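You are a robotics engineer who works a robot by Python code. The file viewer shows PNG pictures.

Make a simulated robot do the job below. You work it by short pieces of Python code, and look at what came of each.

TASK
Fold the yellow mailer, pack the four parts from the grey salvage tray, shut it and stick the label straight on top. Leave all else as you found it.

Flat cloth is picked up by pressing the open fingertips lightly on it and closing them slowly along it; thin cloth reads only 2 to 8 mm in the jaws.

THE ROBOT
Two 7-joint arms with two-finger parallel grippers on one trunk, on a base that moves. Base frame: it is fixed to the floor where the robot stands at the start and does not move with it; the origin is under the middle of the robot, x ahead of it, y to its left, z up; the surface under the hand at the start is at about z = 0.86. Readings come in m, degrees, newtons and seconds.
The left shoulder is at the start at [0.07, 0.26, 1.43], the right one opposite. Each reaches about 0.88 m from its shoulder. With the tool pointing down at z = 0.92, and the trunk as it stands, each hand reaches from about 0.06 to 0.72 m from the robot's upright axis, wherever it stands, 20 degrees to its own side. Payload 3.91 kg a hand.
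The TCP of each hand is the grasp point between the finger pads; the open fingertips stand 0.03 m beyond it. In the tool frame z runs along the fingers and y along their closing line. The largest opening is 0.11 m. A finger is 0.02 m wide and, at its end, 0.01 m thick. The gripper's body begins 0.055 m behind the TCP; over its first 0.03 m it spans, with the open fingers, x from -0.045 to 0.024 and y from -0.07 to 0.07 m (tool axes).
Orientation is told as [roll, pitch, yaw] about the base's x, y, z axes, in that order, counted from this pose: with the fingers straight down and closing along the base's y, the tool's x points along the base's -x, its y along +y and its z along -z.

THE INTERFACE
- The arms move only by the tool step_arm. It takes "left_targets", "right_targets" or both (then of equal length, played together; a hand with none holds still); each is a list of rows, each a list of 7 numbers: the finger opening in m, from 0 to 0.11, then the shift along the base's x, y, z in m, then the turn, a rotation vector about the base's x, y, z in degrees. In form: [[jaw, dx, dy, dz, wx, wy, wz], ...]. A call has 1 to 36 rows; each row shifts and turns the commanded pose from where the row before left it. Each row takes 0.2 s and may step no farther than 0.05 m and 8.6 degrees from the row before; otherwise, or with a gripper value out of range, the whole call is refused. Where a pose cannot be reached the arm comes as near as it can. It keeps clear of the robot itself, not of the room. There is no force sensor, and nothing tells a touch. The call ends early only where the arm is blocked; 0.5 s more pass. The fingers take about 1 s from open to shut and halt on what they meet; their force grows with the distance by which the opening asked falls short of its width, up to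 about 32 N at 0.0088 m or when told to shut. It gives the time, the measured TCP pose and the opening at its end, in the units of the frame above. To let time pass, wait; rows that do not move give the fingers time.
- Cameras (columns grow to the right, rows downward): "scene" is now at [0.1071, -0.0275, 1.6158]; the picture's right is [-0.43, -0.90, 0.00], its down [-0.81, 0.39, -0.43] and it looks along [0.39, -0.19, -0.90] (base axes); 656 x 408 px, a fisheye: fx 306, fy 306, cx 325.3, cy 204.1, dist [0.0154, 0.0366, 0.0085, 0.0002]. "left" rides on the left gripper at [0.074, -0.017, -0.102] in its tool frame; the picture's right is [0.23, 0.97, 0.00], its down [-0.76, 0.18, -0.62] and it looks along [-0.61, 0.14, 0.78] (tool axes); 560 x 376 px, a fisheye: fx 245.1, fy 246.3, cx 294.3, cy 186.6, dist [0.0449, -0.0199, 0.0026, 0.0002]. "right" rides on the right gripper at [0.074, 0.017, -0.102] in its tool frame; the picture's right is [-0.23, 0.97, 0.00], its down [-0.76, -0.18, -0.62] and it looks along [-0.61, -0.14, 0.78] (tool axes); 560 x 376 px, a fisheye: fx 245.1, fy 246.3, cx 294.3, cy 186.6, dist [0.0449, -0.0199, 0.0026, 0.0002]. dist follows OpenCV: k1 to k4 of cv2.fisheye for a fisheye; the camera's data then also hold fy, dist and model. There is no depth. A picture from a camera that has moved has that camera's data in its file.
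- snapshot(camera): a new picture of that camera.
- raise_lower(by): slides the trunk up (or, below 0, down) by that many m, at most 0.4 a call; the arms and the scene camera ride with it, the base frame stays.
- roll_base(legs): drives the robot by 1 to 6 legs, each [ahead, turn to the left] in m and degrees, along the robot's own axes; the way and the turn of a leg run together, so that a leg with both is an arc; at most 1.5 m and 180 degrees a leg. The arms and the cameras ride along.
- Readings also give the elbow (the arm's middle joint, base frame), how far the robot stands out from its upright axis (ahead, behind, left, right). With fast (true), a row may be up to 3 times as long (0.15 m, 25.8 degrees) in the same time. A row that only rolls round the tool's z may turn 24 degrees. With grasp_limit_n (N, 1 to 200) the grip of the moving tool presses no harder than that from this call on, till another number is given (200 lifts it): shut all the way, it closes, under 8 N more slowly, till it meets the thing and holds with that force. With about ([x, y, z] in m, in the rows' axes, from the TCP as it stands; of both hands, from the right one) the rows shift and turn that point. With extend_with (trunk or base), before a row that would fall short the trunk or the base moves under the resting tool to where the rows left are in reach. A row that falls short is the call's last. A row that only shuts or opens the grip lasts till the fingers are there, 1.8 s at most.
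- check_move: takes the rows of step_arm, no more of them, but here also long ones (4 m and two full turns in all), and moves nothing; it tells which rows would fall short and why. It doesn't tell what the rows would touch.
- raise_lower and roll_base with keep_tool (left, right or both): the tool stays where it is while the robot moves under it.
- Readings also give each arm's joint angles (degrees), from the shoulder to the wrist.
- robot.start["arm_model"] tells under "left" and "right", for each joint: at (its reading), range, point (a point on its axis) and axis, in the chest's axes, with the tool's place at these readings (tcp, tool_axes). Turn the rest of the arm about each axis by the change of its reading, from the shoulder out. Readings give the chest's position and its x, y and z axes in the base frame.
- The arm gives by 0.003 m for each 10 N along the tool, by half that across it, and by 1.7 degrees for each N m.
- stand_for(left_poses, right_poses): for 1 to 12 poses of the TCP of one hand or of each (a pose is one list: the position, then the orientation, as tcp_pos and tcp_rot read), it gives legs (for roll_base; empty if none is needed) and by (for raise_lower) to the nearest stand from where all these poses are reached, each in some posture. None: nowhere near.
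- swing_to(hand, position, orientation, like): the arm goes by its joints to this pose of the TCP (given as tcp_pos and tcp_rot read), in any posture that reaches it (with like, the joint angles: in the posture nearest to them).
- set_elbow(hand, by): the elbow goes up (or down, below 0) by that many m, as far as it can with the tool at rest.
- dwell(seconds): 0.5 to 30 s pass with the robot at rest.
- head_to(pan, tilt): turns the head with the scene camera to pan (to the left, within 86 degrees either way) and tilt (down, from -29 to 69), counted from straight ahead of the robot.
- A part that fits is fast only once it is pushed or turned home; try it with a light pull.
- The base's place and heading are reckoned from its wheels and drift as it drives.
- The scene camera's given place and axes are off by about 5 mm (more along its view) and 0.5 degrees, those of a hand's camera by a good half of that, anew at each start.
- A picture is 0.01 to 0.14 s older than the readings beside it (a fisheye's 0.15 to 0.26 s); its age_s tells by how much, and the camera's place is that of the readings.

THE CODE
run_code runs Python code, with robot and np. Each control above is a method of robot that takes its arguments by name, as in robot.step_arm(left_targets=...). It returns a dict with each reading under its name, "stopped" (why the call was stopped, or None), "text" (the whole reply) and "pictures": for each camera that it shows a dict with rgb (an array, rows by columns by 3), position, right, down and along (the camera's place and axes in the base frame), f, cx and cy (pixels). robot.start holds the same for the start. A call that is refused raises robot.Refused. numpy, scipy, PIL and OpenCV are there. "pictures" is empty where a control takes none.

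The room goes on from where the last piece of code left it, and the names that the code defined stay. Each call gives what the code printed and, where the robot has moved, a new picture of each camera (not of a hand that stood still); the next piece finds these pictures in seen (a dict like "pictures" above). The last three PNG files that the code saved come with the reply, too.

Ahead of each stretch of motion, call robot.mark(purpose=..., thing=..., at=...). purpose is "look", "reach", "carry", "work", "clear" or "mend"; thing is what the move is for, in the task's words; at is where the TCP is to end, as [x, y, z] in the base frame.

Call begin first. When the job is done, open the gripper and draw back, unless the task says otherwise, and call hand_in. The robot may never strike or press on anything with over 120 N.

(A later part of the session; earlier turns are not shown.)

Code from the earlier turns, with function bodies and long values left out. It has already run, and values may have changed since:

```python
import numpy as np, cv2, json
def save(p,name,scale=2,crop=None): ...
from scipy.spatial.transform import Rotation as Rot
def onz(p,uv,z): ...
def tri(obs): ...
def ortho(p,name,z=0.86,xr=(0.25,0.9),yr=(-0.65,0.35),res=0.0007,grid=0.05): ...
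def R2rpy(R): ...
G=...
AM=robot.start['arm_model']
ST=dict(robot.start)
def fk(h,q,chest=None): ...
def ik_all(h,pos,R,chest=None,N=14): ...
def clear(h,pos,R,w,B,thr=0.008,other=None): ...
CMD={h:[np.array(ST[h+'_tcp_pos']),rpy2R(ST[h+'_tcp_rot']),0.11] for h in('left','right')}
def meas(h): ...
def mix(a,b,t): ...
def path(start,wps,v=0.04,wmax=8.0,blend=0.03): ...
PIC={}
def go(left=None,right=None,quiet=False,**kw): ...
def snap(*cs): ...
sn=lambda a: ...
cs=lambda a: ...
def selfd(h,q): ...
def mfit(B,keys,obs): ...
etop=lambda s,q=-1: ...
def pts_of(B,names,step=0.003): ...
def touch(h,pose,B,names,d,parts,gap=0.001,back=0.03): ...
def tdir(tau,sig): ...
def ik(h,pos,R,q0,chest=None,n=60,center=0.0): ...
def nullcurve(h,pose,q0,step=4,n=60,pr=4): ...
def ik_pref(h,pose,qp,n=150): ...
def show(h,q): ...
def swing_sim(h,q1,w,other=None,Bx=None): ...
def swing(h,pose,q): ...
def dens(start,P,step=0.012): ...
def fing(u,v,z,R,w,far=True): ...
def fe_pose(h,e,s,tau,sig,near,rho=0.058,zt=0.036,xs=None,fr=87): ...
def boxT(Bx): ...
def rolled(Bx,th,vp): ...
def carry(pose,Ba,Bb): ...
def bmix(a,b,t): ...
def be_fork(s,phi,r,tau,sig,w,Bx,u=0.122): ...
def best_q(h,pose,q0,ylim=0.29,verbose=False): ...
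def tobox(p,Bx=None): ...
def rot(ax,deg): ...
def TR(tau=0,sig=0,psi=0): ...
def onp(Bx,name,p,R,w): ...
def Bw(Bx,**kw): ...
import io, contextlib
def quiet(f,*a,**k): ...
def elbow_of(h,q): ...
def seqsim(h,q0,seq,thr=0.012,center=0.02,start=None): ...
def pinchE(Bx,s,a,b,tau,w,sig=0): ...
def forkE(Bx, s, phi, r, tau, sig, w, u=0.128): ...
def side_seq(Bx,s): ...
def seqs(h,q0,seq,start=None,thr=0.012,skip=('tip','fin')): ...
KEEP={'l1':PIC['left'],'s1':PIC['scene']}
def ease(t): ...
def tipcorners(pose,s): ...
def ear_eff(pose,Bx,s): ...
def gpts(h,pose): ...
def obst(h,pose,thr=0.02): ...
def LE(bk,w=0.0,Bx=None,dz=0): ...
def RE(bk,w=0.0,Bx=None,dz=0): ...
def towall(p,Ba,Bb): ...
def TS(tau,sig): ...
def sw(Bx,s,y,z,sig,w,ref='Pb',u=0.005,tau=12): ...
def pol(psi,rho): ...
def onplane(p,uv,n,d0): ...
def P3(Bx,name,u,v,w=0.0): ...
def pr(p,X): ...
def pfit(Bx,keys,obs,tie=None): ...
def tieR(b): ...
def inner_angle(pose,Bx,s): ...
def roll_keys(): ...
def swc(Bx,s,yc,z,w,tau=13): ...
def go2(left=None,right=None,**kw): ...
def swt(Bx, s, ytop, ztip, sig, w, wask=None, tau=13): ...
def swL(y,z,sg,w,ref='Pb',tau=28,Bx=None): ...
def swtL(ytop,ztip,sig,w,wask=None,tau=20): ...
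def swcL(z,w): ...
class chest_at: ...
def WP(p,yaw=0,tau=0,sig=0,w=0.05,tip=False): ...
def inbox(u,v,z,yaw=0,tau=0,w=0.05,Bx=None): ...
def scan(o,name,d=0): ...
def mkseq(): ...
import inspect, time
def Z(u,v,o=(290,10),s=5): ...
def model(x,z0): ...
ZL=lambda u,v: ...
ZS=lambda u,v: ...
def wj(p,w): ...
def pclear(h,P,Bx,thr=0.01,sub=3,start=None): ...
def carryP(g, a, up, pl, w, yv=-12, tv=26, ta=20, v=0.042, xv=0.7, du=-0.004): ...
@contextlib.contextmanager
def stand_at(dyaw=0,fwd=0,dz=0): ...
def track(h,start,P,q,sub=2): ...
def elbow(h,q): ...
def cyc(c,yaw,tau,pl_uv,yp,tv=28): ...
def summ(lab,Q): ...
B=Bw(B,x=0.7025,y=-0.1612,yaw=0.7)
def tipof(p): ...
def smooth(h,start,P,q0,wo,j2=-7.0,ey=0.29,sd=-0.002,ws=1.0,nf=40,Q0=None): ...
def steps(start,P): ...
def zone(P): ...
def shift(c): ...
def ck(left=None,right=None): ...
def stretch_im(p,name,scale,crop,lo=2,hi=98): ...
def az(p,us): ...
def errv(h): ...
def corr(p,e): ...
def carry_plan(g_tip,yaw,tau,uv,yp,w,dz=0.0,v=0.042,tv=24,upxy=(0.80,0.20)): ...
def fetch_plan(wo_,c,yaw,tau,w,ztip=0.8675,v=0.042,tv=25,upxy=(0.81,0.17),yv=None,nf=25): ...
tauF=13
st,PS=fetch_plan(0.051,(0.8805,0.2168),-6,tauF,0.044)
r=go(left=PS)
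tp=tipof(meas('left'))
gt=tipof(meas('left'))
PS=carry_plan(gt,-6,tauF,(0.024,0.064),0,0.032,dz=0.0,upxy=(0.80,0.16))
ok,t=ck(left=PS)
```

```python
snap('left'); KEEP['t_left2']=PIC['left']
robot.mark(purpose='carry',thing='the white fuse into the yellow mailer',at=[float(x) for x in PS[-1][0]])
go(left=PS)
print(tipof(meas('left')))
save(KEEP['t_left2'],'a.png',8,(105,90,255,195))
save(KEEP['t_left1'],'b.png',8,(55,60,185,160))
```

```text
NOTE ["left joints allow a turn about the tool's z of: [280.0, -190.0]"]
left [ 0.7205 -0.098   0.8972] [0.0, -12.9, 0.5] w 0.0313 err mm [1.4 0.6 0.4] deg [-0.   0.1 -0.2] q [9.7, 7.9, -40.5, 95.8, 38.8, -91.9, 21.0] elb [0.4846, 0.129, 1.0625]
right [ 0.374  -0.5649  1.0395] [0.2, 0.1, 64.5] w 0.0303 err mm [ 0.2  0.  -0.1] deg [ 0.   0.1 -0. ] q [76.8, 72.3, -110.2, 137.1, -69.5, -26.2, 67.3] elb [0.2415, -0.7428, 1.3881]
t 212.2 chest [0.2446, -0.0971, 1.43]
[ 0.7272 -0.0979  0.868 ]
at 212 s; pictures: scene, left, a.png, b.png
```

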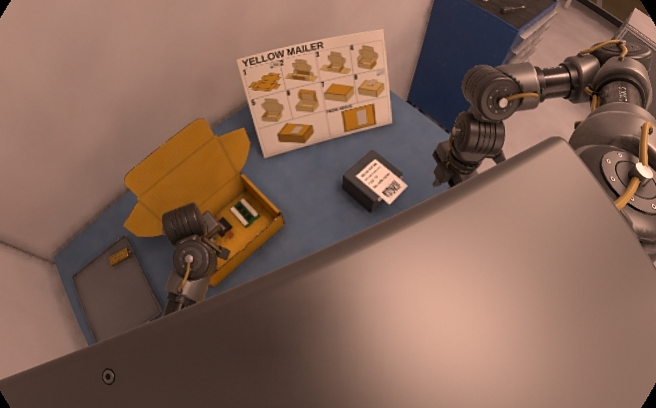

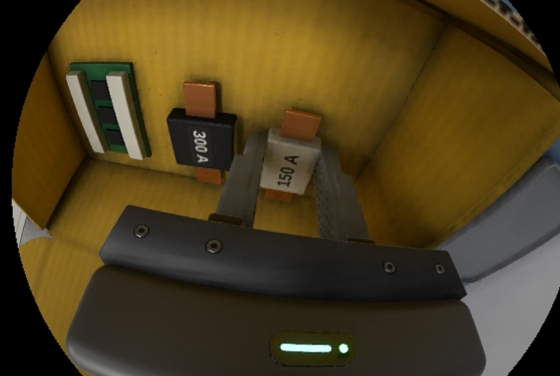

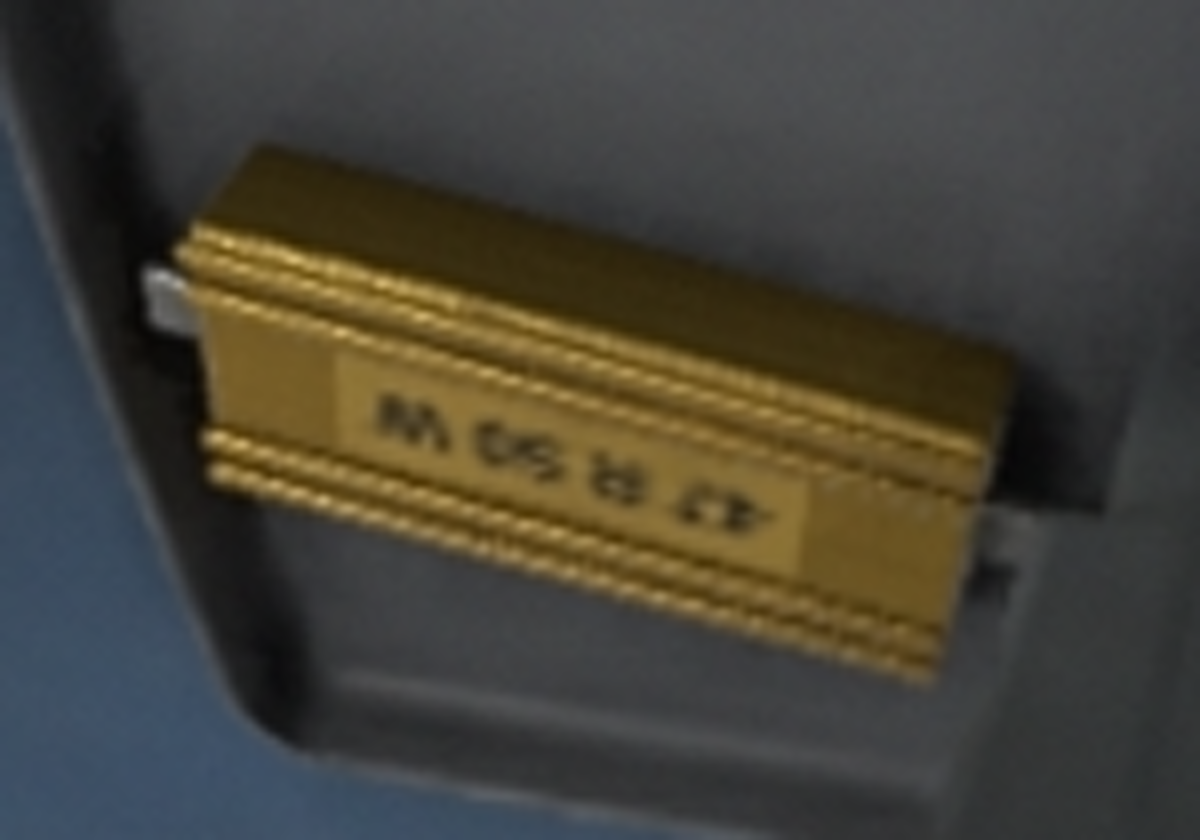

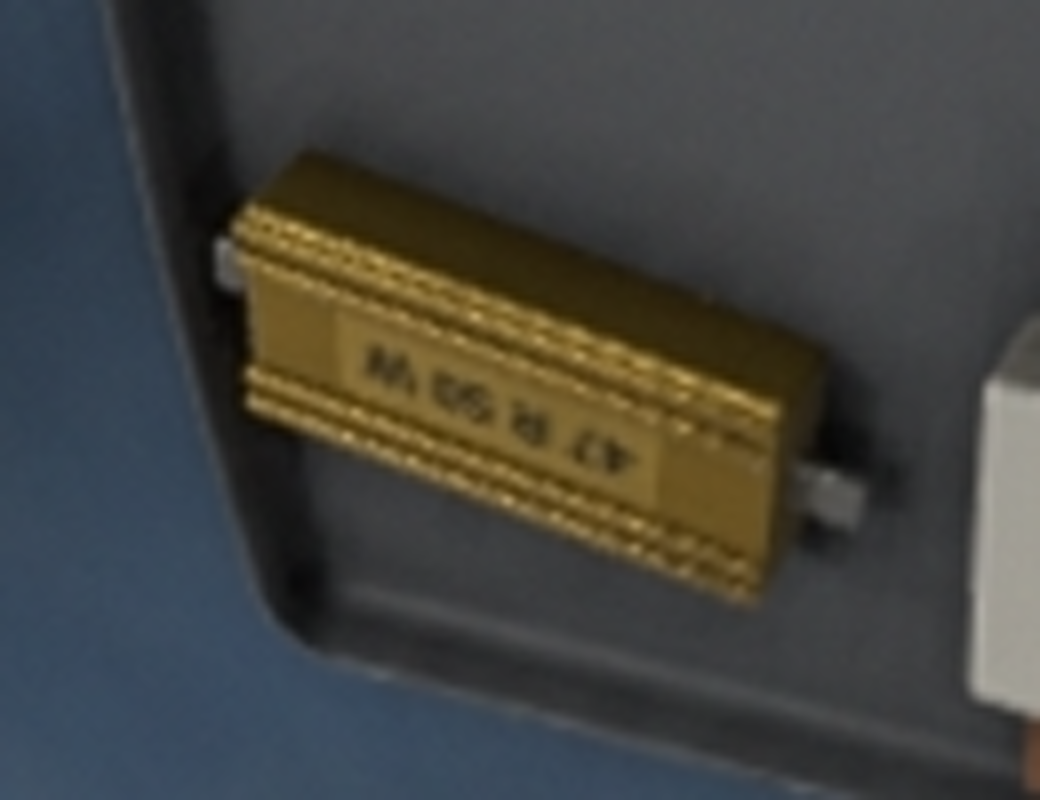

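```python
p2,p1=KEEP['t_left2'],KEEP['t_left1']
Z2=lambda u,v: Z(u,v,(105,90),8); Z1=lambda u,v: Z(u,v,(55,60),8)
cor=[]
for nm,a,b in [('top near-right',(192,226),(240,205)),('top near-left',(995,447),(783,408)),('top far-left',(932,688),(757,606)),('top far-right',(210,482),(246,410)),('bot near-right',(260,142),(305,148)),('bot near-left',(1016,357),(828,352))]:
    X=tri([(p2,Z2(*a)),(p1,Z1(*b))])[0]; cor.append(X); print(nm,X, onz(p2,Z2(*a),0.878 if 'top' in nm else 0.863))
snap('left'); 
ortho(PIC['left'],'a.png',z=0.872,xr=(0.61,0.80),yr=(-0.30,-0.02),res=0.0003,grid=0.02)
```

```text
top near-right [0.8511 0.1262 0.8868] [0.8584 0.118  0.878 ]
top near-left [0.8706 0.1817 0.8817] [0.8746 0.1805 0.878 ]
top far-left [0.8979 0.1742 0.8813] [0.9025 0.1727 0.878 ]
top far-right [0.8779 0.1161 0.8852] [0.8856 0.1088 0.878 ]
bot near-right [0.854 0.123 0.873] [0.8614 0.1146 0.863 ]
bot near-left [0.8737 0.18   0.8688] [0.8788 0.1783 0.863 ]
at 212 s; pictures: a.png
```

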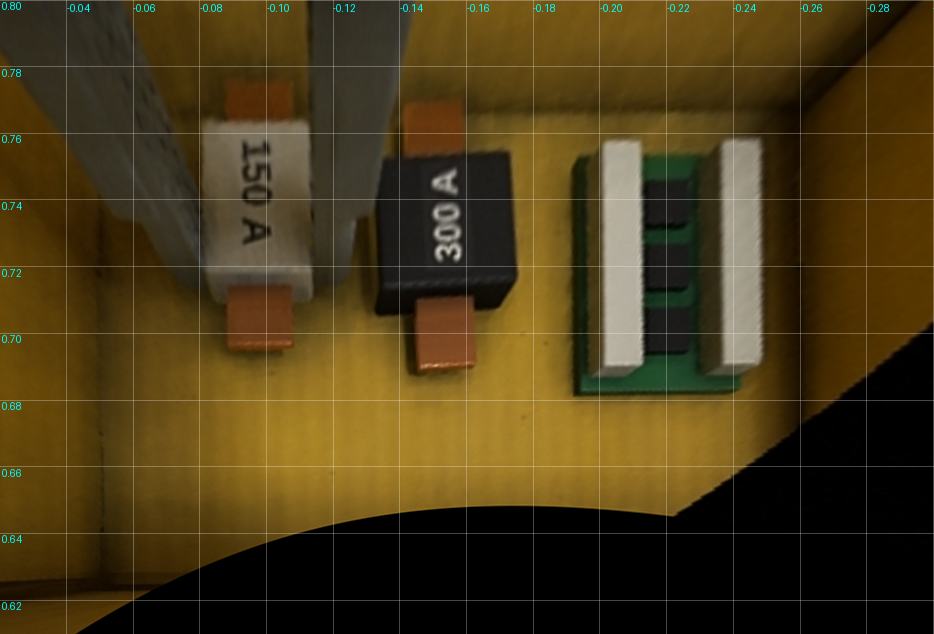

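```python
tauR_=6
st,PS=fetch_plan(0.040,(0.878,0.1465),-104.7,tauR_,0.046,ztip=0.8668,tv=24,upxy=(0.80,0.13),yv=-40,nf=30)
print(ck(left=[st]+PS))
```

```text
sim        J2min   5.7 (J1  14) elb ymax 0.230 zmin 1.057 self -0.004 maxstep 14.3 J4min  70 end [  23.    6.   25.   70.   11.  -96. -122.]
21 (np.float64(0.0406), np.float64(8.51))
[ 0.724 -0.098  0.882] [  0. -13.   1.] 0.04
[ 0.717 -0.088  0.946] [ -5. -16.  -2.] 0.04
[ 0.712 -0.039  0.963] [ -5. -23. -12.] 0.04
[0.708 0.009 0.965] [  3. -24. -29.] 0.04
[0.718 0.05  0.963] [  9. -20. -45.] 0.04
[0.749 0.081 0.956] [  9. -13. -59.] 0.04
[0.781 0.111 0.949] [  6. -10. -74.] 0.046
[0.822 0.134 0.931] [  1.  -8. -89.] 0.046
[0.876 0.146 0.896] [   0.   -6. -105.] 0.046
[0.876 0.146 0.877] [   0.   -6. -105.] 0.046
[0.877 0.146 0.867] [   0.   -6. -105.] 0.046
[]
(True, 'every row is in reach')
at 212 s; pictures: scene
```

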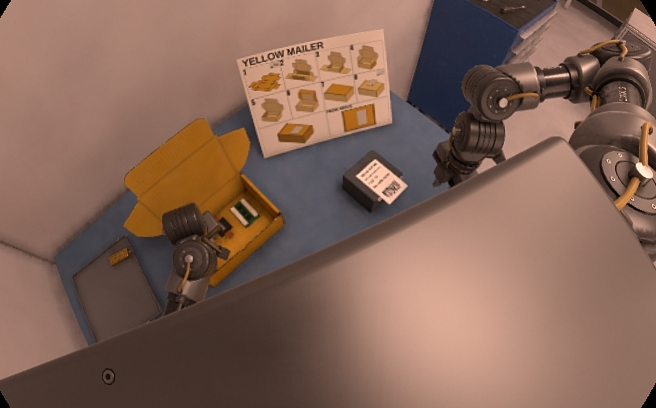

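```python
cl=pclear('left',PS,B,0.025,sub=1); print([(c[0],[x for x in c[2] if x[1] in ('lid','dustL','tuck')]) for c in cl])
robot.mark(purpose='clear',thing='the white fuse',at=[float(x) for x in PS[2][0]])
go(left=[st],quiet=True); print(ST['left_gripper_width'])
robot.mark(purpose='reach',thing='the gold resistor on the salvage tray',at=[float(x) for x in PS[-1][0]])
ok=go(left=PS)
tp=tipof(meas('left')); print(ok,tp)
if ok and abs(tp[2]-0.8668)<0.003:
    go(left=[wj(CMD['left'],0.0)],grasp_limit_n=20); print(tipof(meas('left')))
```

```text
[(0, []), (1, []), (2, []), (3, []), (5, []), (18, []), (19, []), (20, [])]
NOTE ["left joints allow a turn about the tool's z of: [280.0, -190.0]"]
0.0404
NOTE ["left joints allow a turn about the tool's z of: [160.0, -360.0]"]
left [0.876  0.1482 0.8967] [0.0, -6.1, -104.8] w 0.0465 err mm [-1.4 -0.8  0.1] deg [-0.1  0.  -0.1] q [24.4, 6.4, 20.0, 68.6, 31.5, -96.3, -138.0] elb [0.5801, 0.118, 1.1023]
right [ 0.3741 -0.5646  1.0396] [0.2, 0.1, 64.5] w 0.0303 err mm [0.3 0.3 0. ] deg [ 0.   0.1 -0. ] q [76.8, 72.3, -110.2, 137.1, -69.4, -26.2, 67.3] elb [0.2415, -0.7428, 1.3881]
t 217.3 chest [0.2447, -0.0966, 1.4305]
True [0.8752 0.1451 0.8669]
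NOTE ["left joints allow a turn about the tool's z of: [160.0, -360.0]"]
left [0.8754 0.1482 0.8964] [0.0, -6.1, -104.8] w 0.0269 err mm [-2.  -0.8 -0.2] deg [-0.1  0.  -0.1] q [24.6, 6.4, 20.1, 68.3, 31.4, -96.2, -138.0] elb [0.582, 0.1191, 1.1019]
right [ 0.3741 -0.5646  1.0396] [0.2, 0.1, 64.5] w 0.0303 err mm [0.3 0.3 0. ] deg [ 0.   0.1 -0. ] q [76.8, 72.3, -110.2, 137.1, -69.4, -26.2, 67.3] elb [0.2415, -0.7428, 1.3881]
t 218.4 chest [0.2447, -0.0967, 1.4305]
[0.8746 0.1451 0.8666]
at 218 s; pictures: scene, left
```

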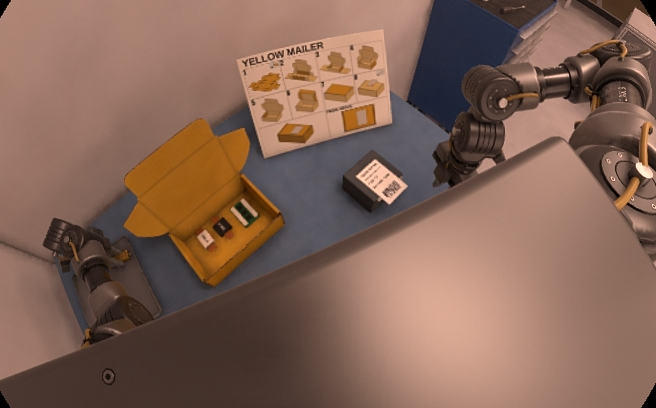

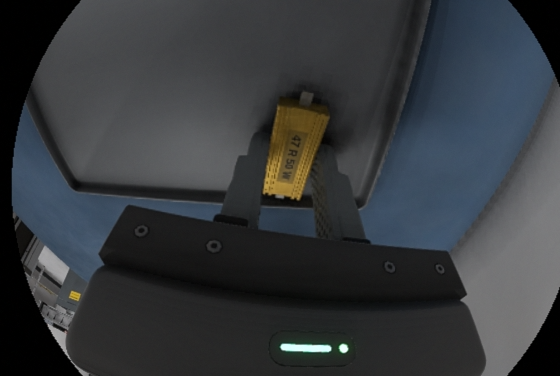

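```python
gt=tipof(meas('left')); st=wj(CMD['left'],0.0); e=errv('left')*0.5
a=WP([gt[0]-0.002,gt[1]+0.002,0.90],-104.7,tauR_,0,0.0,tip=True)
up=WP([0.79,0.125,0.95],-95,10,0,0.0,tip=True)
via=WP([0.70,0.06,0.968],-88,12,0,0.0,tip=True)
uvR=(-0.040,0.048)
ab=inbox(uvR[0],uvR[1]+0.006,0.104,-89,tauR_+2,0.0,B)
lo=corr(inbox(*uvR,0.032,-90,tauR_,0.0,B),e); pl=corr(inbox(*uvR,gt[2]-B['z'],-90,tauR_,0.0,B),e)
P=path(st,[a,up,via,ab,lo],v=0.04,blend=0.03)
qn=np.array(ST['left_joint angles'])
PS,Q=smooth('left',st,P,qn,zone(P),nf=30)
f0=[st[0]+np.array([0,0,0.012]),st[1],0.0]
PS=[f0]+PS+path(lo,[pl],v=0.014)+[pl]
for p in PS: p[2]=0.0
summ('sim',track('left',st,PS,qn)); print(len(PS),steps(st,PS))
for p in PS: print(tipof(p).round(3),R2rpy(p[1]).round())
cl=pclear('left',[wj(p,0.036) for p in PS],B,0.015,sub=2)
print([(c[0],[x for x in c[2] if x[1] not in ('base','TABLE')]) for c in cl if any(x[1] not in ('base','TABLE') for x in c[2])])
print(ck(left=PS))
```

```text
sim        J2min  -2.0 (J1   1) elb ymax 0.135 zmin 1.051 self -0.003 maxstep 13.6 J4min  71 end [  1.  -2. -23. 101.  20. -98. -67.]
16 (np.float64(0.042), np.float64(6.55))
[0.877 0.146 0.879] [   0.   -6. -105.]
[0.864 0.145 0.903] [   0.   -6. -104.]
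[0.832 0.136 0.925] [   2.   -7. -100.]
[0.799 0.126 0.944] [  6.  -6. -96.]
[0.766 0.108 0.955] [ 10.  -6. -94.]
[0.734 0.085 0.961] [ 12.  -8. -91.]
[0.706 0.059 0.966] [ 11.  -9. -90.]
[0.691 0.023 0.967] [ 10. -11. -89.]
[ 0.683 -0.015  0.967] [  9. -13. -89.]
[ 0.674 -0.053  0.966] [  7. -14. -89.]
[ 0.666 -0.091  0.964] [  4. -13. -89.]
[ 0.662 -0.11   0.933] [  1. -10. -89.]
[ 0.663 -0.113  0.893] [  0.  -6. -89.]
[ 0.663 -0.113  0.88 ] [  0.  -6. -89.]
[ 0.663 -0.113  0.867] [  0.  -6. -89.]
[ 0.663 -0.113  0.867] [  0.  -6. -89.]
[(12, [('fin-', 'front', 13.3)]), (13, [('fin-', 'front', 13.0)]), (13, [('fin-', 'front', 12.7)]), (14, [('fin-', 'front', 12.3)]), (14, [('tip-', 'front', 14.7), ('fin-', 'front', 11.9), ('body', 'front', 10.7)]), (15, [('tip-', 'front', 14.7), ('fin-', 'front', 11.9), ('body', 'front', 10.7)]), (15, [('tip-', 'front', 14.7), ('fin-', 'front', 11.9), ('body', 'front', 10.7)])]
(True, 'every row is in reach')
at 218 s; pictures: scene
```

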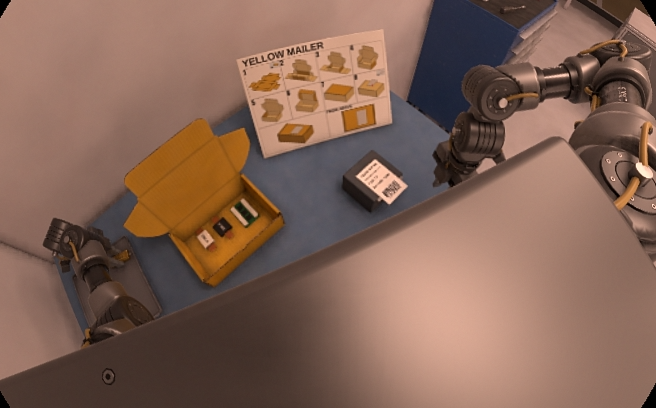

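```python
robot.mark(purpose='carry',thing='the gold resistor into the yellow mailer',at=[float(x) for x in PS[-1][0]])
go(left=PS); print(tipof(meas('left')))
```

```text
NOTE ["left joints allow a turn about the tool's z of: [130.0, -270.0]"]
left [ 0.662  -0.1095  0.8963] [0.1, -6.1, -89.3] w 0.0269 err mm [-0.9  0.7 -0.2] deg [-0.1 -0.1  0. ] q [1.9, -0.7, -26.7, 100.1, 30.0, -98.9, -73.3] elb [0.4248, 0.0971, 1.0506]
right [ 0.3739 -0.5648  1.0396] [0.1, 0.1, 64.5] w 0.0303 err mm [0.1 0.1 0. ] deg [0. 0. 0.] q [76.8, 72.3, -110.2, 137.1, -69.5, -26.2, 67.3] elb [0.2415, -0.7428, 1.3881]
t 221.8 chest [0.2444, -0.0969, 1.4303]
[ 0.6621 -0.1127  0.8665]
at 222 s; pictures: scene, left
```

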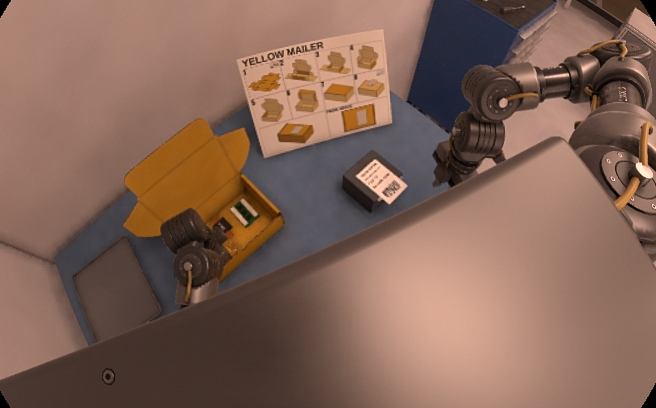

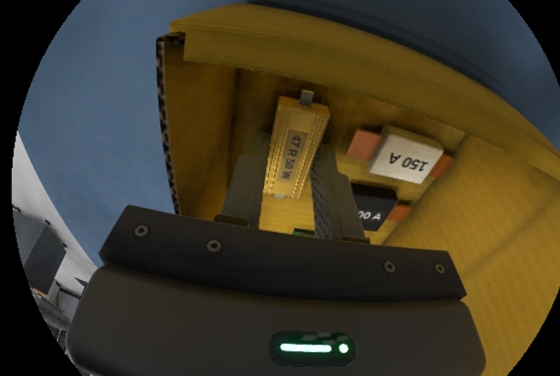

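```python
UH=G['uH']; VD=G['vd']
def BL_(lam=95.5,psi=0,phi=0,Bx=None,psiR=None):
    Bx=Bx or B
    return Bw(Bx,lid=180-Bx['back']-lam,dustL=psi,dustR=psi if psiR is None else psiR,tuck=phi)
def dpinch(h,Bx,s=0.122,hh=0.066,t=38,w=0.0,back=0.0):
    sg=1 if h=='left' else -1
    z=-np.array([cs(t),sg*sn(t),0]); x=np.array([-sn(t),sg*cs(t),0]); y=np.cross(z,x)
    p=np.array([UH+s,sg*(VD+hh),0])-z*back
    return onp(Bx,'dustL' if sg>0 else 'dustR',p,np.column_stack([x,y,z]),w)
for lam,psi in [(95.5,0),(90,45),(80,97),(44,97)]:
    for h in ('left','right'):
        p=dpinch(h,BL_(lam,psi)); print(lam,psi,h,p[0].round(3),'z',p[1][:,2].round(2),'x',p[1][:,0].round(2),clear(h,*p,BL_(lam,psi),0.012,other=('right' if h=='left' else 'left',*dpinch('right' if h=='left' else 'left',BL_(lam,psi)))))
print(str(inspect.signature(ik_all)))
print(AM['left'] if isinstance(AM,dict) else AM)
```

```text
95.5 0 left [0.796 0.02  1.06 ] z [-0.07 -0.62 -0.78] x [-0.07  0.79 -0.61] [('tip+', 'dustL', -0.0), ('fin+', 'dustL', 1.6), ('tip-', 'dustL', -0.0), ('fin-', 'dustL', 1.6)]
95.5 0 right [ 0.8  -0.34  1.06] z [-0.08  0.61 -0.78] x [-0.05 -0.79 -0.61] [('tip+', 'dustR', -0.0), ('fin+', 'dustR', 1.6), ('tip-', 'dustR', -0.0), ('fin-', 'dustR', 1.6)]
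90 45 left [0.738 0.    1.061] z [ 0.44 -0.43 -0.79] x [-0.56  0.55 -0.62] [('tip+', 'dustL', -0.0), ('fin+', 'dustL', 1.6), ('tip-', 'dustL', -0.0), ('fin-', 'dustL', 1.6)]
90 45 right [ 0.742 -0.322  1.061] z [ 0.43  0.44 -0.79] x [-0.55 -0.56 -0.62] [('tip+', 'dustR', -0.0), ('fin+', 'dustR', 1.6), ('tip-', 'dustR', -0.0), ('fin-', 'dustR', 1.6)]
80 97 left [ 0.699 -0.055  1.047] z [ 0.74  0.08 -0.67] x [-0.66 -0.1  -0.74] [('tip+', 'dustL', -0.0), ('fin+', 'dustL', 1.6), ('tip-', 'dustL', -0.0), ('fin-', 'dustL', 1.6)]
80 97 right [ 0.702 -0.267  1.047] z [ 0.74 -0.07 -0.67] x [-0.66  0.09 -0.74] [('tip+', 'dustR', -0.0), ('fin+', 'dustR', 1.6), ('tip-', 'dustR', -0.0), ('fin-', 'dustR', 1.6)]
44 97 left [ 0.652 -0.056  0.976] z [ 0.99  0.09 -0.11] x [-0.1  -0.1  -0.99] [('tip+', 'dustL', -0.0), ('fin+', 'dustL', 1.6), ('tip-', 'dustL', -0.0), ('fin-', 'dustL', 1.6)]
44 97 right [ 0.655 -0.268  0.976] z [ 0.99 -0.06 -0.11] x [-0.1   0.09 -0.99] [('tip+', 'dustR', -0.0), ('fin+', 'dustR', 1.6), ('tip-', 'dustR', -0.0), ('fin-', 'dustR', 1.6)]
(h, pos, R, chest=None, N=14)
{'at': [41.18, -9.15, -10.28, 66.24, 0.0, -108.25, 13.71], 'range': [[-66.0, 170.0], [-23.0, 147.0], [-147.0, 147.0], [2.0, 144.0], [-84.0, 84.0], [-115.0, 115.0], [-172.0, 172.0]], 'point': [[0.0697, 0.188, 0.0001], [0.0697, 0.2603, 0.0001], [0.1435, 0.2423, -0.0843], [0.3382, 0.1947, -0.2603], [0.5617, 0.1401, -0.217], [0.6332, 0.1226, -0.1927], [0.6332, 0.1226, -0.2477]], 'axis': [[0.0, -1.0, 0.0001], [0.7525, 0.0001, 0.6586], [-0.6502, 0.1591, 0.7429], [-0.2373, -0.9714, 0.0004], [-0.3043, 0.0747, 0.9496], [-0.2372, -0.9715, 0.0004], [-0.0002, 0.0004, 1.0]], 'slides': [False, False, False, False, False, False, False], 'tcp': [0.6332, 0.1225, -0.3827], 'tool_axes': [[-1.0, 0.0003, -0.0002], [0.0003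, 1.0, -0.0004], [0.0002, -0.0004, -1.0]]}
at 222 s; pictures: none, as the robot has not moved
```

```python
RG={h:np.array(AM[h]['range']) for h in ('left','right')}
def s1_states(n1=12,n2=7,lam0=95.5,lam1=84,lam2=44,psi1=97):
    S_=[(lam0+(lam1-lam0)*(i/n1)**2,psi1*i/n1) for i in range(n1+1)]
    S_+=[(lam1+(lam2-lam1)*i/n2,psi1) for i in range(1,n2+1)]
    return S_
def sols(h,pose,N=30,seed=0):
    rs=np.random.RandomState(seed); out=[]
    for k in range(N):
        q0=RG[h][:,0]+(RG[h][:,1]-RG[h][:,0])*(0.15+0.7*rs.rand(7))
        q,e1,e2=ik(h,pose[0],pose[1],q0)
        if e1<1e-3 and e2<0.3 and all(np.abs(q-o).max()>14 for o in out): out.append(q)
    return out
def trk(h,P,q):
    Q=[];E=0
    for p in P:
        q,e1,e2=ik(h,p[0],p[1],q,n=15); E=max(E,e1*1000,e2); Q.append(q)
    return np.array(Q),E
def rate(h,Q):
    mg=np.minimum(Q-RG[h][:,0],RG[h][:,1]-Q).min(0)
    J=np.array([fk(h,q)[2] for q in Q]); sd=min(selfd(h,q) for q in Q[::2])
    return dict(mg=mg.min().round(),j=int(mg.argmin())+1,j2=Q[:,1].min().round() if h=='left' else Q[:,1].min().round(),sd=round(sd,3),ey=(J[:,3,1].min().round(2),J[:,3,1].max().round(2)),ez=J[:,3,2].min().round(2),step=np.abs(np.diff(Q,axis=0)).max().round())
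print(RG['right'])
for dy,fw in [(0,0),(12,0),(12,-0.05)]:
    with stand_at(dy,fw):
        print('STAND',dy,fw)
        for h in ('left','right'):
            P=[dpinch(h,BL_(*s)) for s in s1_states()]
            out=[]
            for q in sols(h,P[0],N=24):
                Q,E=trk(h,P,q)
                if E<1.0: out.append((rate(h,Q),Q))
            out.sort(key=lambda o:-o[0]['mg'])
            for r_,Q in out[:4]: print(' ',h,{k:(float(v) if np.isscalar(v) else [float(x) for x in v]) for k,v in r_.items()},Q[0].round(),Q[12].round(),Q[-1].round())
```

```text
[[ -66.  170.]
 [ -23.  147.]
 [-147.  147.]
 [   2.  144.]
 [ -84.   84.]
 [-115.  115.]
 [-172.  172.]]
STAND 0 0
STAND 12 0
STAND 12 -0.05
at 222 s; pictures: none, as the robot has not moved
```

```python
with stand_at(12,0):
    for h in ('left','right'):
        P=[dpinch(h,BL_(*s)) for s in s1_states()]
        for i in (0,6,12,19):
            S_=sols(h,P[i],N=20); print(h,i,len(S_))
            for q in S_[:5]: print('   ',q.round(),round(selfd(h,q),3),fk(h,q)[2][3].round(2))
        q=sols(h,P[0],N=20)[0]
        for p in P[:8]:
            q,e1,e2=ik(h,p[0],p[1],q,n=15); print(q.round(),round(e1*1000,2),round(e2,2))
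```

```text
left 0 5
    [  90.   38. -125.   94.  -22.   19.   69.] 0.104 [0.68 0.33 1.41]
    [  82.   41. -110.   93.  -34.   16.   63.] 0.106 [0.67 0.34 1.38]
    [ 68.  42. -84.  91. -53.  11.  54.] 0.106 [0.65 0.35 1.32]
    [ 48.  33. -42.  84. -83.  -5.  42.] 0.099 [0.62 0.31 1.23]
    [ 97.  -8. 146.  87.  73.   1. 113.] 0.102 [0.72 0.07 1.45]
left 6 5
    [  84.   38. -120.  122.  -28.  -42.  118.] 0.084 [0.68 0.33 1.38]
    [ 70.  42. -98. 122. -43. -44. 114.] 0.083 [0.65 0.35 1.32]
    [  5. -22.   6. 123.  16. -99. -58.] 0.006 [0.39 0.01 1.08]
    [ 34.  31. -39. 120. -83. -50. 105.] 0.076 [0.57 0.31 1.17]
    [  15.    7.  -34.  120.   83. -104.  -75.] 0.005 [0.47 0.17 1.07]
left 12 3
    [  93.  -21. -143.  117.  -83.  -40. -105.] 0.086 [ 0.67 -0.04  1.42]
    [  12.   -2.  -26.  117.  -83. -114.  116.] -0.007 [0.45 0.11 1.07]
    [  32.   20.  -68.  120.  -22. -107.  102.] 0.001 [0.56 0.23 1.13]
left 19 3
    [-28. -22. -17.  97.  20.  17. -15.] 0.105 [0.19 0.02 1.11]
    [ -6.   2. -64.  90.  76.  -1.   8.] 0.1 [0.32 0.14 1.05]
    [-19.  -8. -40.  94.  50.  11.  -2.] 0.107 [0.24 0.09 1.07]
[  90.   38. -125.   94.  -22.   19.   69.] 0.0 0.0
[  89.   41. -124.  100.  -22.    9.   76.] 0.0 0.0
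[  88.   43. -123.  106.  -21.   -1.   83.] 0.0 0.0
[  87.   43. -122.  111.  -22.  -11.   90.] 0.0 0.0
[  87.   43. -122.  115.  -22.  -21.   98.] 0.0 0.0
[  86.   41. -121.  119.  -24.  -32.  107.] 0.0 0.0
[  85.   38. -121.  122.  -27.  -42.  119.] 0.0 0.0
[  86.   32. -122.  124.  -35.  -51.  135.] 0.0 0.0
right 0 4
    [  93.   25. -139.   74.  -13.   41.   64.] 0.086 [ 0.61 -0.55  1.43]
    [ 65.  25. -63.  56. -83.  11.  18.] 0.106 [ 0.59 -0.54  1.29]
    [ 72.  29. -84.  63. -69.  24.  28.] 0.101 [ 0.59 -0.56  1.33]
    [ 91.  -4. 146.  58.  78.  16. 122.] 0.093 [ 0.66 -0.4   1.41]
right 6 5
    [  84.   41. -116.  111.  -26.  -22.   97.] 0.103 [ 0.55 -0.63  1.38]
    [ 72.  44. -96. 111. -38. -24.  93.] 0.101 [ 0.53 -0.64  1.33]
    [ 99. -22. 143. 109.  67. -31. 133.] 0.095 [ 0.65 -0.28  1.46]
    [ 34.  29. -29. 107. -83. -37.  78.] 0.089 [ 0.47 -0.56  1.16]
    [  16.  -22.   13.  112.   24. -107.  -82.] 0.002 [ 0.43 -0.24  1.1 ]
right 12 8
    [ 17.   8. -26. 118. -83. -95. 110.] 0.018 [ 0.41 -0.42  1.08]
    [  60.   22. -120.  119.   73.  -93.   45.] 0.024 [ 0.57 -0.52  1.24]
    [ 41.  30. -85. 121.  18. -90.  67.] 0.024 [ 0.49 -0.55  1.17]
    [  96.  -10. -146.  119.  -66.  -55. -133.] 0.069 [ 0.66 -0.32  1.44]
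    [  88.    0. -131.  118.  -82.  -59. -139.] 0.065 [ 0.66 -0.39  1.39]
right 19 5
    [-25. -20.   1. 102. -10.   5. -15.] 0.103 [ 0.17 -0.22  1.1 ]
    [  1.  18. -71.  97.  66.  -9.  16.] 0.095 [ 0.29 -0.45  1.06]
    [-19.   2. -31. 101.  28.   3.   1.] 0.102 [ 0.18 -0.35  1.06]
    [ 13.  20. -91.  94.  83. -17.  22.] 0.089 [ 0.35 -0.47  1.07]
    [-24. -11. -12. 102.   4.   5.  -9.] 0.103 [ 0.17 -0.27  1.08]
[  93.   25. -139.   74.  -13.   41.   64.] 0.0 0.0
[  94.   29. -136.   82.  -14.   31.   69.] 0.0 0.0
[  94.   32. -135.   89.  -14.   22.   75.] 0.0 0.0
[  94.   35. -133.   95.  -14.   11.   81.] 0.0 0.0
[  94.   36. -132.  102.  -15.    1.   87.] 0.0 0.0
[  93.   37. -131.  107.  -15.  -10.   94.] 0.0 0.0
[  92.   37. -131.  112.  -16.  -21.  101.] 0.0 0.0
[  91.   35. -130.  116.  -17.  -31.  110.] 0.0 0.0
at 222 s; pictures: none, as the robot has not moved
```

```python
def trk2(h,P,q,sub=2):
    Q=[q];E=0;prev=P[0]
    for p in P[1:]:
        for k in range(sub):
            m=mix(prev,p,(k+1)/sub); q,e1,e2=ik(h,m[0],m[1],q,n=10,center=0.05)
        q,e1,e2=ik(h,p[0],p[1],q,n=6)
        E=max(E,e1*1000,e2); Q.append(q); prev=p
        if E>3: break
    return np.array(Q),E
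def fmt(r_): return ' '.join('%s=%s'%(k,(float(v) if np.isscalar(v) else [float(x) for x in v])) for k,v in r_.items())
t0=time.time()
for dy,fw in [(12,0),(12,-0.07)]:
    with stand_at(dy,fw):
        for t in (15,30):
            print('STAND',dy,fw,'t',t)
            for h in ('left','right'):
                P=[dpinch(h,BL_(*s),t=t,s=0.122,hh=0.05 if t<20 else 0.064) for s in s1_states(lam1=76)]
                out=[]
                for q in sols(h,P[0],N=16):
                    Q,E=trk2(h,P,q)
                    if E<1.0: out.append((rate(h,Q),Q))
                out.sort(key=lambda o:-o[0]['mg'])
                for r_,Q in out[:3]: print(' ',h,fmt(r_),Q[0].round(),Q[12].round(),Q[-1].round())
print(time.time()-t0)
```

```text
STAND 12 0 t 15
STAND 12 0 t 30
STAND 12 -0.07 t 15
  right mg=3.0 j=6.0 j2=-11.0 sd=-0.014 ey=[-0.46, -0.32] ez=1.07 step=12.0 [  47.  -10.   11.   57.   -2. -111.  -93.] [ 24.   7. -43. 104.  40. -95.   4.] [ 10.  18. -59. 105.  49. -46.  15.]
  right mg=3.0 j=6.0 j2=-13.0 sd=-0.016 ey=[-0.5, -0.31] ez=1.08 step=13.0 [  48.  -11.   17.   56.  -18. -111.  -82.] [ 22.   6. -37. 105.  24. -95.  14.] [ 22.  24. -79. 104.  59. -51.  25.]
STAND 12 -0.07 t 30
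  right mg=3.0 j=6.0 j2=-17.0 sd=-0.005 ey=[-0.43, -0.27] ez=1.06 step=19.0 [  50.  -11.   28.   53.   -2. -112. -102.] [ 21.   9. -55. 107.  70. -77. -15.] [  3.  14. -56.  97.  49. -20.  14.]
14.848055601119995
at 222 s; pictures: none, as the robot has not moved
```

```python
def rodb(a,th):
    K=np.array([[0,-a[2],a[1]],[a[2],0,-a[0]],[-a[1],a[0],0]]); return np.eye(3)+np.sin(th)[:,None,None]*K+(1-np.cos(th))[:,None,None]*(K@K)
def fkb(h,Q):
    m=AM[h]; N=len(Q); Cp=np.array(ST['chest position']); CR=np.array(ST['chest axes']).T
    R=np.tile(CR,(N,1,1)); t=np.tile(Cp,(N,1)); Pj=[];Aj=[]
    for j in range(7):
        a=np.array(m['axis'][j]); a=a/np.linalg.norm(a); p=np.array(m['point'][j])
        Pj.append(R@p+t); Aj.append(R@a)
        Rj=rodb(a,np.radians(Q[:,j]-m['at'][j])); t=t+np.einsum('nij,nj->ni',R,p-Rj@p); R=R@Rj
    return R@np.array(m['tcp'])+t, R@np.array(m['tool_axes']).T, np.stack(Pj,1), np.stack(Aj,1)
qn=np.array(ST['left_joint angles']); a_=fkb('left',qn[None]); b_=fk('left',qn); print(np.abs(a_[0][0]-b_[0]).max(),np.abs(a_[1][0]-b_[1]).max())
def ikb(h,pose,Q,n=40):
    Q=Q.copy(); lo,hi=RG[h][:,0]+2,RG[h][:,1]-2
    for it in range(n):
        p,R,Pj,Aj=fkb(h,Q)
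        ep=pose[0]-p; eo=Rot.from_matrix(pose[1]@R.transpose(0,2,1)).as_rotvec()
        J=np.concatenate([np.cross(Aj,p[:,None]-Pj),Aj*0.25],2).transpose(0,2,1); e=np.concatenate([ep,eo*0.25],1)
        lam=1e-3 if it<n-12 else 1e-5
        d=np.einsum('nji,nj->ni',J,np.linalg.solve(J@J.transpose(0,2,1)+lam*np.eye(6),e[...,None])[...,0])
        d=np.degrees(d); s=np.minimum(1,25/np.maximum(np.abs(d).max(1),1e-9)); Q=np.clip(Q+d*s[:,None],lo,hi)
    p,R,Pj,_=fkb(h,Q)
    ok=(np.linalg.norm(pose[0]-p,axis=1)<6e-4)&(np.linalg.norm(Rot.from_matrix(pose[1]@R.transpose(0,2,1)).as_rotvec(),axis=1)<0.006)
    return Q[ok],Pj[ok]
from scipy.interpolate import RegularGridInterpolator
SDI={}
t0=time.time()
for h in ('left','right'):
    g5,g6,g7=np.linspace(-84,84,7),np.array([-115,-108,-100,-90,-75,-50,0,50,75,90,100,108,115.]),np.linspace(-172,172,21)
    T_=np.array([[[selfd(h,np.array([30,10,0,90,a,b,c])) for c in g7] for b in g6] for a in g5])
    SDI[h]=RegularGridInterpolator((g5,g6,g7),T_,bounds_error=False,fill_value=None)
print(time.time()-t0)
RS=np.random.RandomState(1)
def allsol(h,pose,N=260,seed=None,j2=-9,sd=-0.008,ey=0.34):
    Q=RG[h][:,0]+(RG[h][:,1]-RG[h][:,0])*(0.05+0.9*RS.rand(N,7)); Q[:,0]=RS.uniform(-30,110,N); Q[:,1]=RS.uniform(-15,80,N); Q[:,3]=RS.uniform(40,130,N)
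    if seed is not None and len(seed): Q=np.vstack([Q[:N//2],seed[RS.randint(len(seed),size=N)]+RS.randn(N,7)*7])
    Q,Pj=ikb(h,pose,Q)
    if not len(Q): return Q
    ok=(Q[:,1]>=j2)&(SDI[h](Q[:,4:])>=sd)&(Pj[:,3,2]>0.95)
    if h=='left': ok&=Pj[:,3,1]<ey
    return Q[ok]
def dp(h,P,**kw):
    L=[];seed=None
    for p in P:
        Q=allsol(h,p,seed=seed,**kw)
        if not len(Q): return None,len(L)
        L.append(Q); seed=Q
    def nc(Q):
        mg=np.minimum(Q-RG[h][:,0],RG[h][:,1]-Q).min(1); return np.maximum(0,14-mg)**2*0.7+np.maximum(0,-3-Q[:,1])**2
    c=nc(L[0]); back=[]
    for a,b in zip(L[:-1],L[1:]):
        d=((a[:,None]-b[None])**2).sum(2); d=d+d*d/600; T=c[:,None]+d; back.append(T.argmin(0)); c=T.min(0)+nc(b)
    i=c.argmin(); cost=c[i]; idx=[i]
    for bk in back[::-1]: i=bk[i]; idx.append(i)
    return np.array([L[k][i] for k,i in enumerate(idx[::-1])]),cost
t0=time.time()
with stand_at(12,-0.05):
    P=[dpinch('left',BL_(*s),t=15,hh=0.05) for s in s1_states(lam0=77,lam1=76)]
    Q,c=dp('left',P); print(c,time.time()-t0)
    if Q is not None: print(Q.round())
```

```text
0.0 2.914335439641036e-16
3.324760913848877
16828.0367029929 5.090075254440308
[[  21.   -4.  -12.  103.   30. -110.  -99.]
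 [  20.   -4.  -14.  105.   32. -108.  -91.]
 [  18.   -2.  -17.  108.   34. -107.  -82.]
 [  17.   -0.  -21.  109.   37. -105.  -73.]
 [  16.    2.  -25.  111.   38. -103.  -62.]
 [  17.    5.  -30.  112.   41. -102.  -51.]
 [  18.    8.  -36.  113.   42. -100.  -38.]
 [  12.    3.  -24.  114.    8.  -98.   -9.]
 [  15.    7.  -32.  114.   10.  -98.    4.]
 [  18.   10.  -39.  114.   13.  -99.   18.]
 [  21.   13.  -46.  113.   15. -100.   30.]
 [  25.   14.  -52.  112.   17. -102.   41.]
 [  28.   14.  -57.  110.   20. -104.   52.]
 [  31.   18.  -66.  112.   19. -101.   61.]
 [  37.   22.  -77.  113.   18.  -98.   73.]
 [  44.   23.  -90.  113.   15.  -97.   87.]
 [  52.   22. -104.  113.   13.  -97.  102.]
 [  58.   19. -115.  112.   11.  -99.  115.]
 [  63.   15. -125.  110.    9. -101.  126.]
 [  65.   10. -133.  107.    8. -103.  135.]]
at 222 s; pictures: none, as the robot has not moved
```

```python
@contextlib.contextmanager
def stand_xy(x,y,hd,dz=0):
    o=(ST['chest position'],ST['chest axes'])
    ST['chest position']=[x,y+0.003,1.4303+dz]; ST['chest axes']=[[cs(hd),sn(hd),0],[-sn(hd),cs(hd),0],[0,0,1]]
    try: yield
    finally: ST['chest position'],ST['chest axes']=o
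def rep(h,Q,c):
    if Q is None: print('   ',h,'none at',c); return
    print('   ',h,int(c),fmt(rate(h,Q)),Q[0].round(),Q[len(Q)*6//10].round(),Q[-1].round())
t0=time.time()
for stnd in [(0.123,-0.075,-8),(0.123,-0.14,0)]:
    with stand_xy(*stnd):
        for t in (15,30):
            print(stnd,t)
            for h in ('left','right'):
                P=[dpinch(h,BL_(*s),t=t,hh=0.05 if t<20 else 0.064) for s in s1_states(n1=8,n2=6,lam0=77,lam1=76,psi1=95)]
                rep(h,*dp(h,P))
print(time.time()-t0)
```

```text
(0.123, -0.075, -8) 15
    left 7762 mg=4.0 j=3.0 j2=-9.0 sd=-0.006 ey=[0.09, 0.21] ez=1.1 step=18.0 [  30.   -9.   -4.   87.   25. -103. -100.] [ 37.  11. -69.  96.  62. -95.  19.] [  63.    5. -143.   90.   78.  -95.   73.]
    right 8933 mg=2.0 j=3.0 j2=15.0 sd=0.049 ey=[-0.52, -0.47] ez=1.31 step=25.0 [  94.   16. -134.   68.  -30.   17.   54.] [  80.   20. -108.   94.  -52.  -42.  153.] [  74.   15. -145.   98.   32.  -72.  112.]
(0.123, -0.075, -8) 30
    left 5715 mg=9.0 j=7.0 j2=5.0 sd=0.01 ey=[0.14, 0.33] ez=1.14 step=17.0 [ 55.  31. -54.  80. -68. -18.  34.] [ 45.  19. -73. 102. -38. -91. 122.] [  62.    5. -129.   90.  -25. -104.  163.]
    right 10008 mg=8.0 j=5.0 j2=17.0 sd=0.046 ey=[-0.52, -0.45] ez=1.09 step=25.0 [ 65.  19. -52.  43. -76.  -7.  -2.] [ 28.  21. -56. 103.  12. -70.  45.] [ 21.  20. -75.  89.  55. -29.  31.]
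(0.123, -0.14, 0) 15
    left 4634 mg=8.0 j=5.0 j2=-9.0 sd=-0.005 ey=[0.06, 0.16] ez=1.07 step=17.0 [  39.   -9.  -13.   74.   63. -104. -136.] [ 32.   3. -58.  92.  73. -89. -10.] [ 18.   9. -67.  94.  63. -48.  12.]
    right 4162 mg=11.0 j=6.0 j2=-8.0 sd=-0.003 ey=[-0.45, -0.34] ez=1.06 step=19.0 [  35.   -8.    1.   80.   32. -104. -119.] [ 25.   6. -46.  99.  59. -87.  -8.] [ 10.  12. -51. 100.  49. -45.  11.]
(0.123, -0.14, 0) 30
    left 7997 mg=7.0 j=7.0 j2=1.0 sd=0.018 ey=[0.11, 0.31] ez=1.16 step=21.0 [ 66.  29. -72.  72. -61.  -4.  30.] [ 51.  20. -80. 101. -42. -83. 127.] [  68.    1. -140.   91.  -20.  -99.  165.]
    right 16000 mg=5.0 j=5.0 j2=19.0 sd=0.037 ey=[-0.56, -0.49] ez=1.1 step=30.0 [ 55.  26. -40.  63. -79. -18.  11.] [ 36.  25. -76. 105.  37. -77.  45.] [ 27.  19. -93.  87.  77. -39.  30.]
36.93614077568054
at 222 s; pictures: none, as the robot has not moved
```

```python
def fork(h,Bx,t,delta=0.0,w=0.002,s=0.115,out=0.004,lat=0.0):
    sg=1 if h=='left' else -1
    z=-np.array([cs(t),sg*sn(t),0]); x=np.array([-sn(t),sg*cs(t),0]); R=np.column_stack([x,np.cross(z,x),z])
    R=Rot.from_euler('x',sg*delta,degrees=True).as_matrix()@R
    E=np.array([UH+s,sg*(VD+0.0672),0])
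    return onp(Bx,'dustL' if sg>0 else 'dustR',E-R[:,2]*out+np.array([0,0,lat]),R,w)
def hplan(h,t0,t1,t2=37,psi1=95,lam1=79,lam2=43,d0=35,n1=7,n2=5,Bx=None):
    P=[];S_=[]
    for i in range(3):
        psi=d0*i/3; S_.append((95.5,psi)); P.append(fork(h,BL_(95.5,psi,Bx=Bx),t0,d0-psi,0.05*(1-i/3)))
    for i in range(n1+1):
        f=i/n1; lam=95.5+(lam1-95.5)*f; psi=d0+(psi1-d0)*f; S_.append((lam,psi)); P.append(fork(h,BL_(lam,psi,Bx=Bx),t0+(t1-t0)*f))
    for i in range(1,n2+1):
        f=i/n2; lam=lam1+(lam2-lam1)*f; S_.append((lam,psi1)); P.append(fork(h,BL_(lam,psi1,Bx=Bx),t1+(t2-t1)*f))
    return P,S_
P,S_=hplan('left',65,55)
for p,s in zip(P,S_): print(np.round(s),p[0].round(3),p[1][:,2].round(2),p[2].__round__(3))
t0=time.time()
for stnd in [(0.245,-0.10,-8),(0.123,-0.075,-8)]:
    with stand_xy(*stnd):
        for ts in ((37,37),(65,55)):
            print(stnd,ts)
            for h in ('left','right'):
                P,_=hplan(h,*ts); rep(h,*dp(h,P))
print(time.time()-t0)
```

```text
[96.  0.] [0.793 0.024 1.055] [ 0.49 -0.74 -0.47] 0.05
[96. 12.] [0.78  0.023 1.056] [ 0.49 -0.74 -0.47] 0.033
[96. 23.] [0.767 0.018 1.057] [ 0.49 -0.74 -0.47] 0.017
[96. 35.] [0.755 0.012 1.059] [ 0.49 -0.74 -0.47] 0.002
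[93. 44.] [0.742 0.005 1.058] [ 0.6  -0.64 -0.48] 0.002
[91. 52.] [ 0.73  -0.003  1.056] [ 0.7  -0.53 -0.48] 0.002
[88. 61.] [ 0.72  -0.012  1.054] [ 0.78 -0.42 -0.47] 0.002
[86. 69.] [ 0.711 -0.022  1.051] [ 0.84 -0.29 -0.45] 0.002
[84. 78.] [ 0.703 -0.032  1.047] [ 0.88 -0.17 -0.44] 0.002
[81. 86.] [ 0.698 -0.043  1.044] [ 0.91 -0.04 -0.42] 0.002
[79. 95.] [ 0.694 -0.053  1.04 ] [ 0.91  0.08 -0.41] 0.002
[72. 95.] [ 0.682 -0.053  1.028] [ 0.93  0.08 -0.35] 0.002
[65. 95.] [ 0.672 -0.054  1.015] [ 0.95  0.08 -0.29] 0.002
[57. 95.] [ 0.663 -0.054  1.   ] [ 0.97  0.07 -0.23] 0.002
[50. 95.] [ 0.656 -0.054  0.985] [ 0.98  0.07 -0.17] 0.002
[43. 95.] [ 0.651 -0.054  0.968] [ 0.99  0.06 -0.11] 0.002
(0.245, -0.1, -8) (37, 37)
    left 2694753 mg=2.0 j=5.0 j2=-8.0 sd=0.001 ey=[0.08, 0.34] ez=1.05 step=136.0 [ 39.  38. -41. 106. -73. -29.  81.] [  45.   29.  -91.  125.   -4. -100.   99.] [-10.   1. -58.  91.  70.   3.   6.]
    right 459084 mg=2.0 j=5.0 j2=-8.0 sd=0.021 ey=[-0.58, -0.3] ez=1.05 step=87.0 [ 51.  31. -48.  84. -74. -16.  59.] [  1.  -5. -33. 121.  62. -70. -49.] [-11.  11. -48.  98.  43.   0.   8.]
(0.245, -0.1, -8) (65, 55)
    left 11124 mg=14.0 j=2.0 j2=-9.0 sd=0.057 ey=[0.08, 0.34] ez=1.06 step=24.0 [ 11.  33. -15. 107. -49. -19.  47.] [-13.  -6. -38. 119.  53. -31. -30.] [-15.  -2. -49.  92.  60.   8.   2.]
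    right 7208 mg=16.0 j=2.0 j2=-7.0 sd=0.06 ey=[-0.59, -0.3] ez=1.05 step=19.0 [ 31.  32. -29.  85. -57.  -1.  39.] [-11.   1. -26. 120.  19. -43. -11.] [-19.   2. -29. 100.  23.   4.  -1.]
(0.123, -0.075, -8) (37, 37)
    left 5958 mg=2.0 j=7.0 j2=1.0 sd=0.009 ey=[0.11, 0.31] ez=1.16 step=21.0 [ 55.  29. -51.  73. -65. -20.  65.] [ 41.  19. -59. 102. -57. -85. 120.] [  60.    1. -133.   82.  -29. -109.  170.]
    right 12864 mg=8.0 j=5.0 j2=13.0 sd=0.048 ey=[-0.51, -0.44] ez=1.08 step=30.0 [ 69.  13. -53.  25. -71.  -4.  26.] [ 26.  18. -37. 101. -24. -68.  55.] [ 19.  18. -77.  80.  60. -18.  34.]
(0.123, -0.075, -8) (65, 55)
    left 4197 mg=2.0 j=3.0 j2=-2.0 sd=0.004 ey=[0.1, 0.34] ez=1.24 step=16.0 [  82.   35. -136.   84.   23.   -2.   94.] [  74.   14. -135.  103.   30.  -90.  105.] [  63.   -2. -144.   84.   -3. -108.  154.]
    right 4717 mg=6.0 j=5.0 j2=18.0 sd=0.059 ey=[-0.6, -0.45] ez=1.12 step=17.0 [  72.   29. -112.   55.    3.   33.   80.] [  57.   30. -108.  100.   37.  -57.   65.] [  36.   18. -110.   76.   78.  -35.   48.]
32.94631290435791
at 222 s; pictures: none, as the robot has not moved
```

```python
save(KEEP['t_right1'],'a.png',7,(145,120,305,260))
save(KEEP['t_scene1'],'b.png',12,(335,145,420,220))
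save(KEEP['r5'],'c.png',2)
for k in ('t_right0','t_right1','r5','t_scene1','r3'): print(k,KEEP[k]['position'])
```

```text
t_right0 [ 0.4643 -0.5821  1.1411]
t_right1 [ 0.325  -0.6239  1.1409]
r5 [ 0.4866 -0.4271  1.0216]
t_scene1 [ 0.3314 -0.1579  1.616 ]
r3 [ 0.5018 -0.3823  0.9715]
at 222 s; pictures: a.png, b.png, c.png
```

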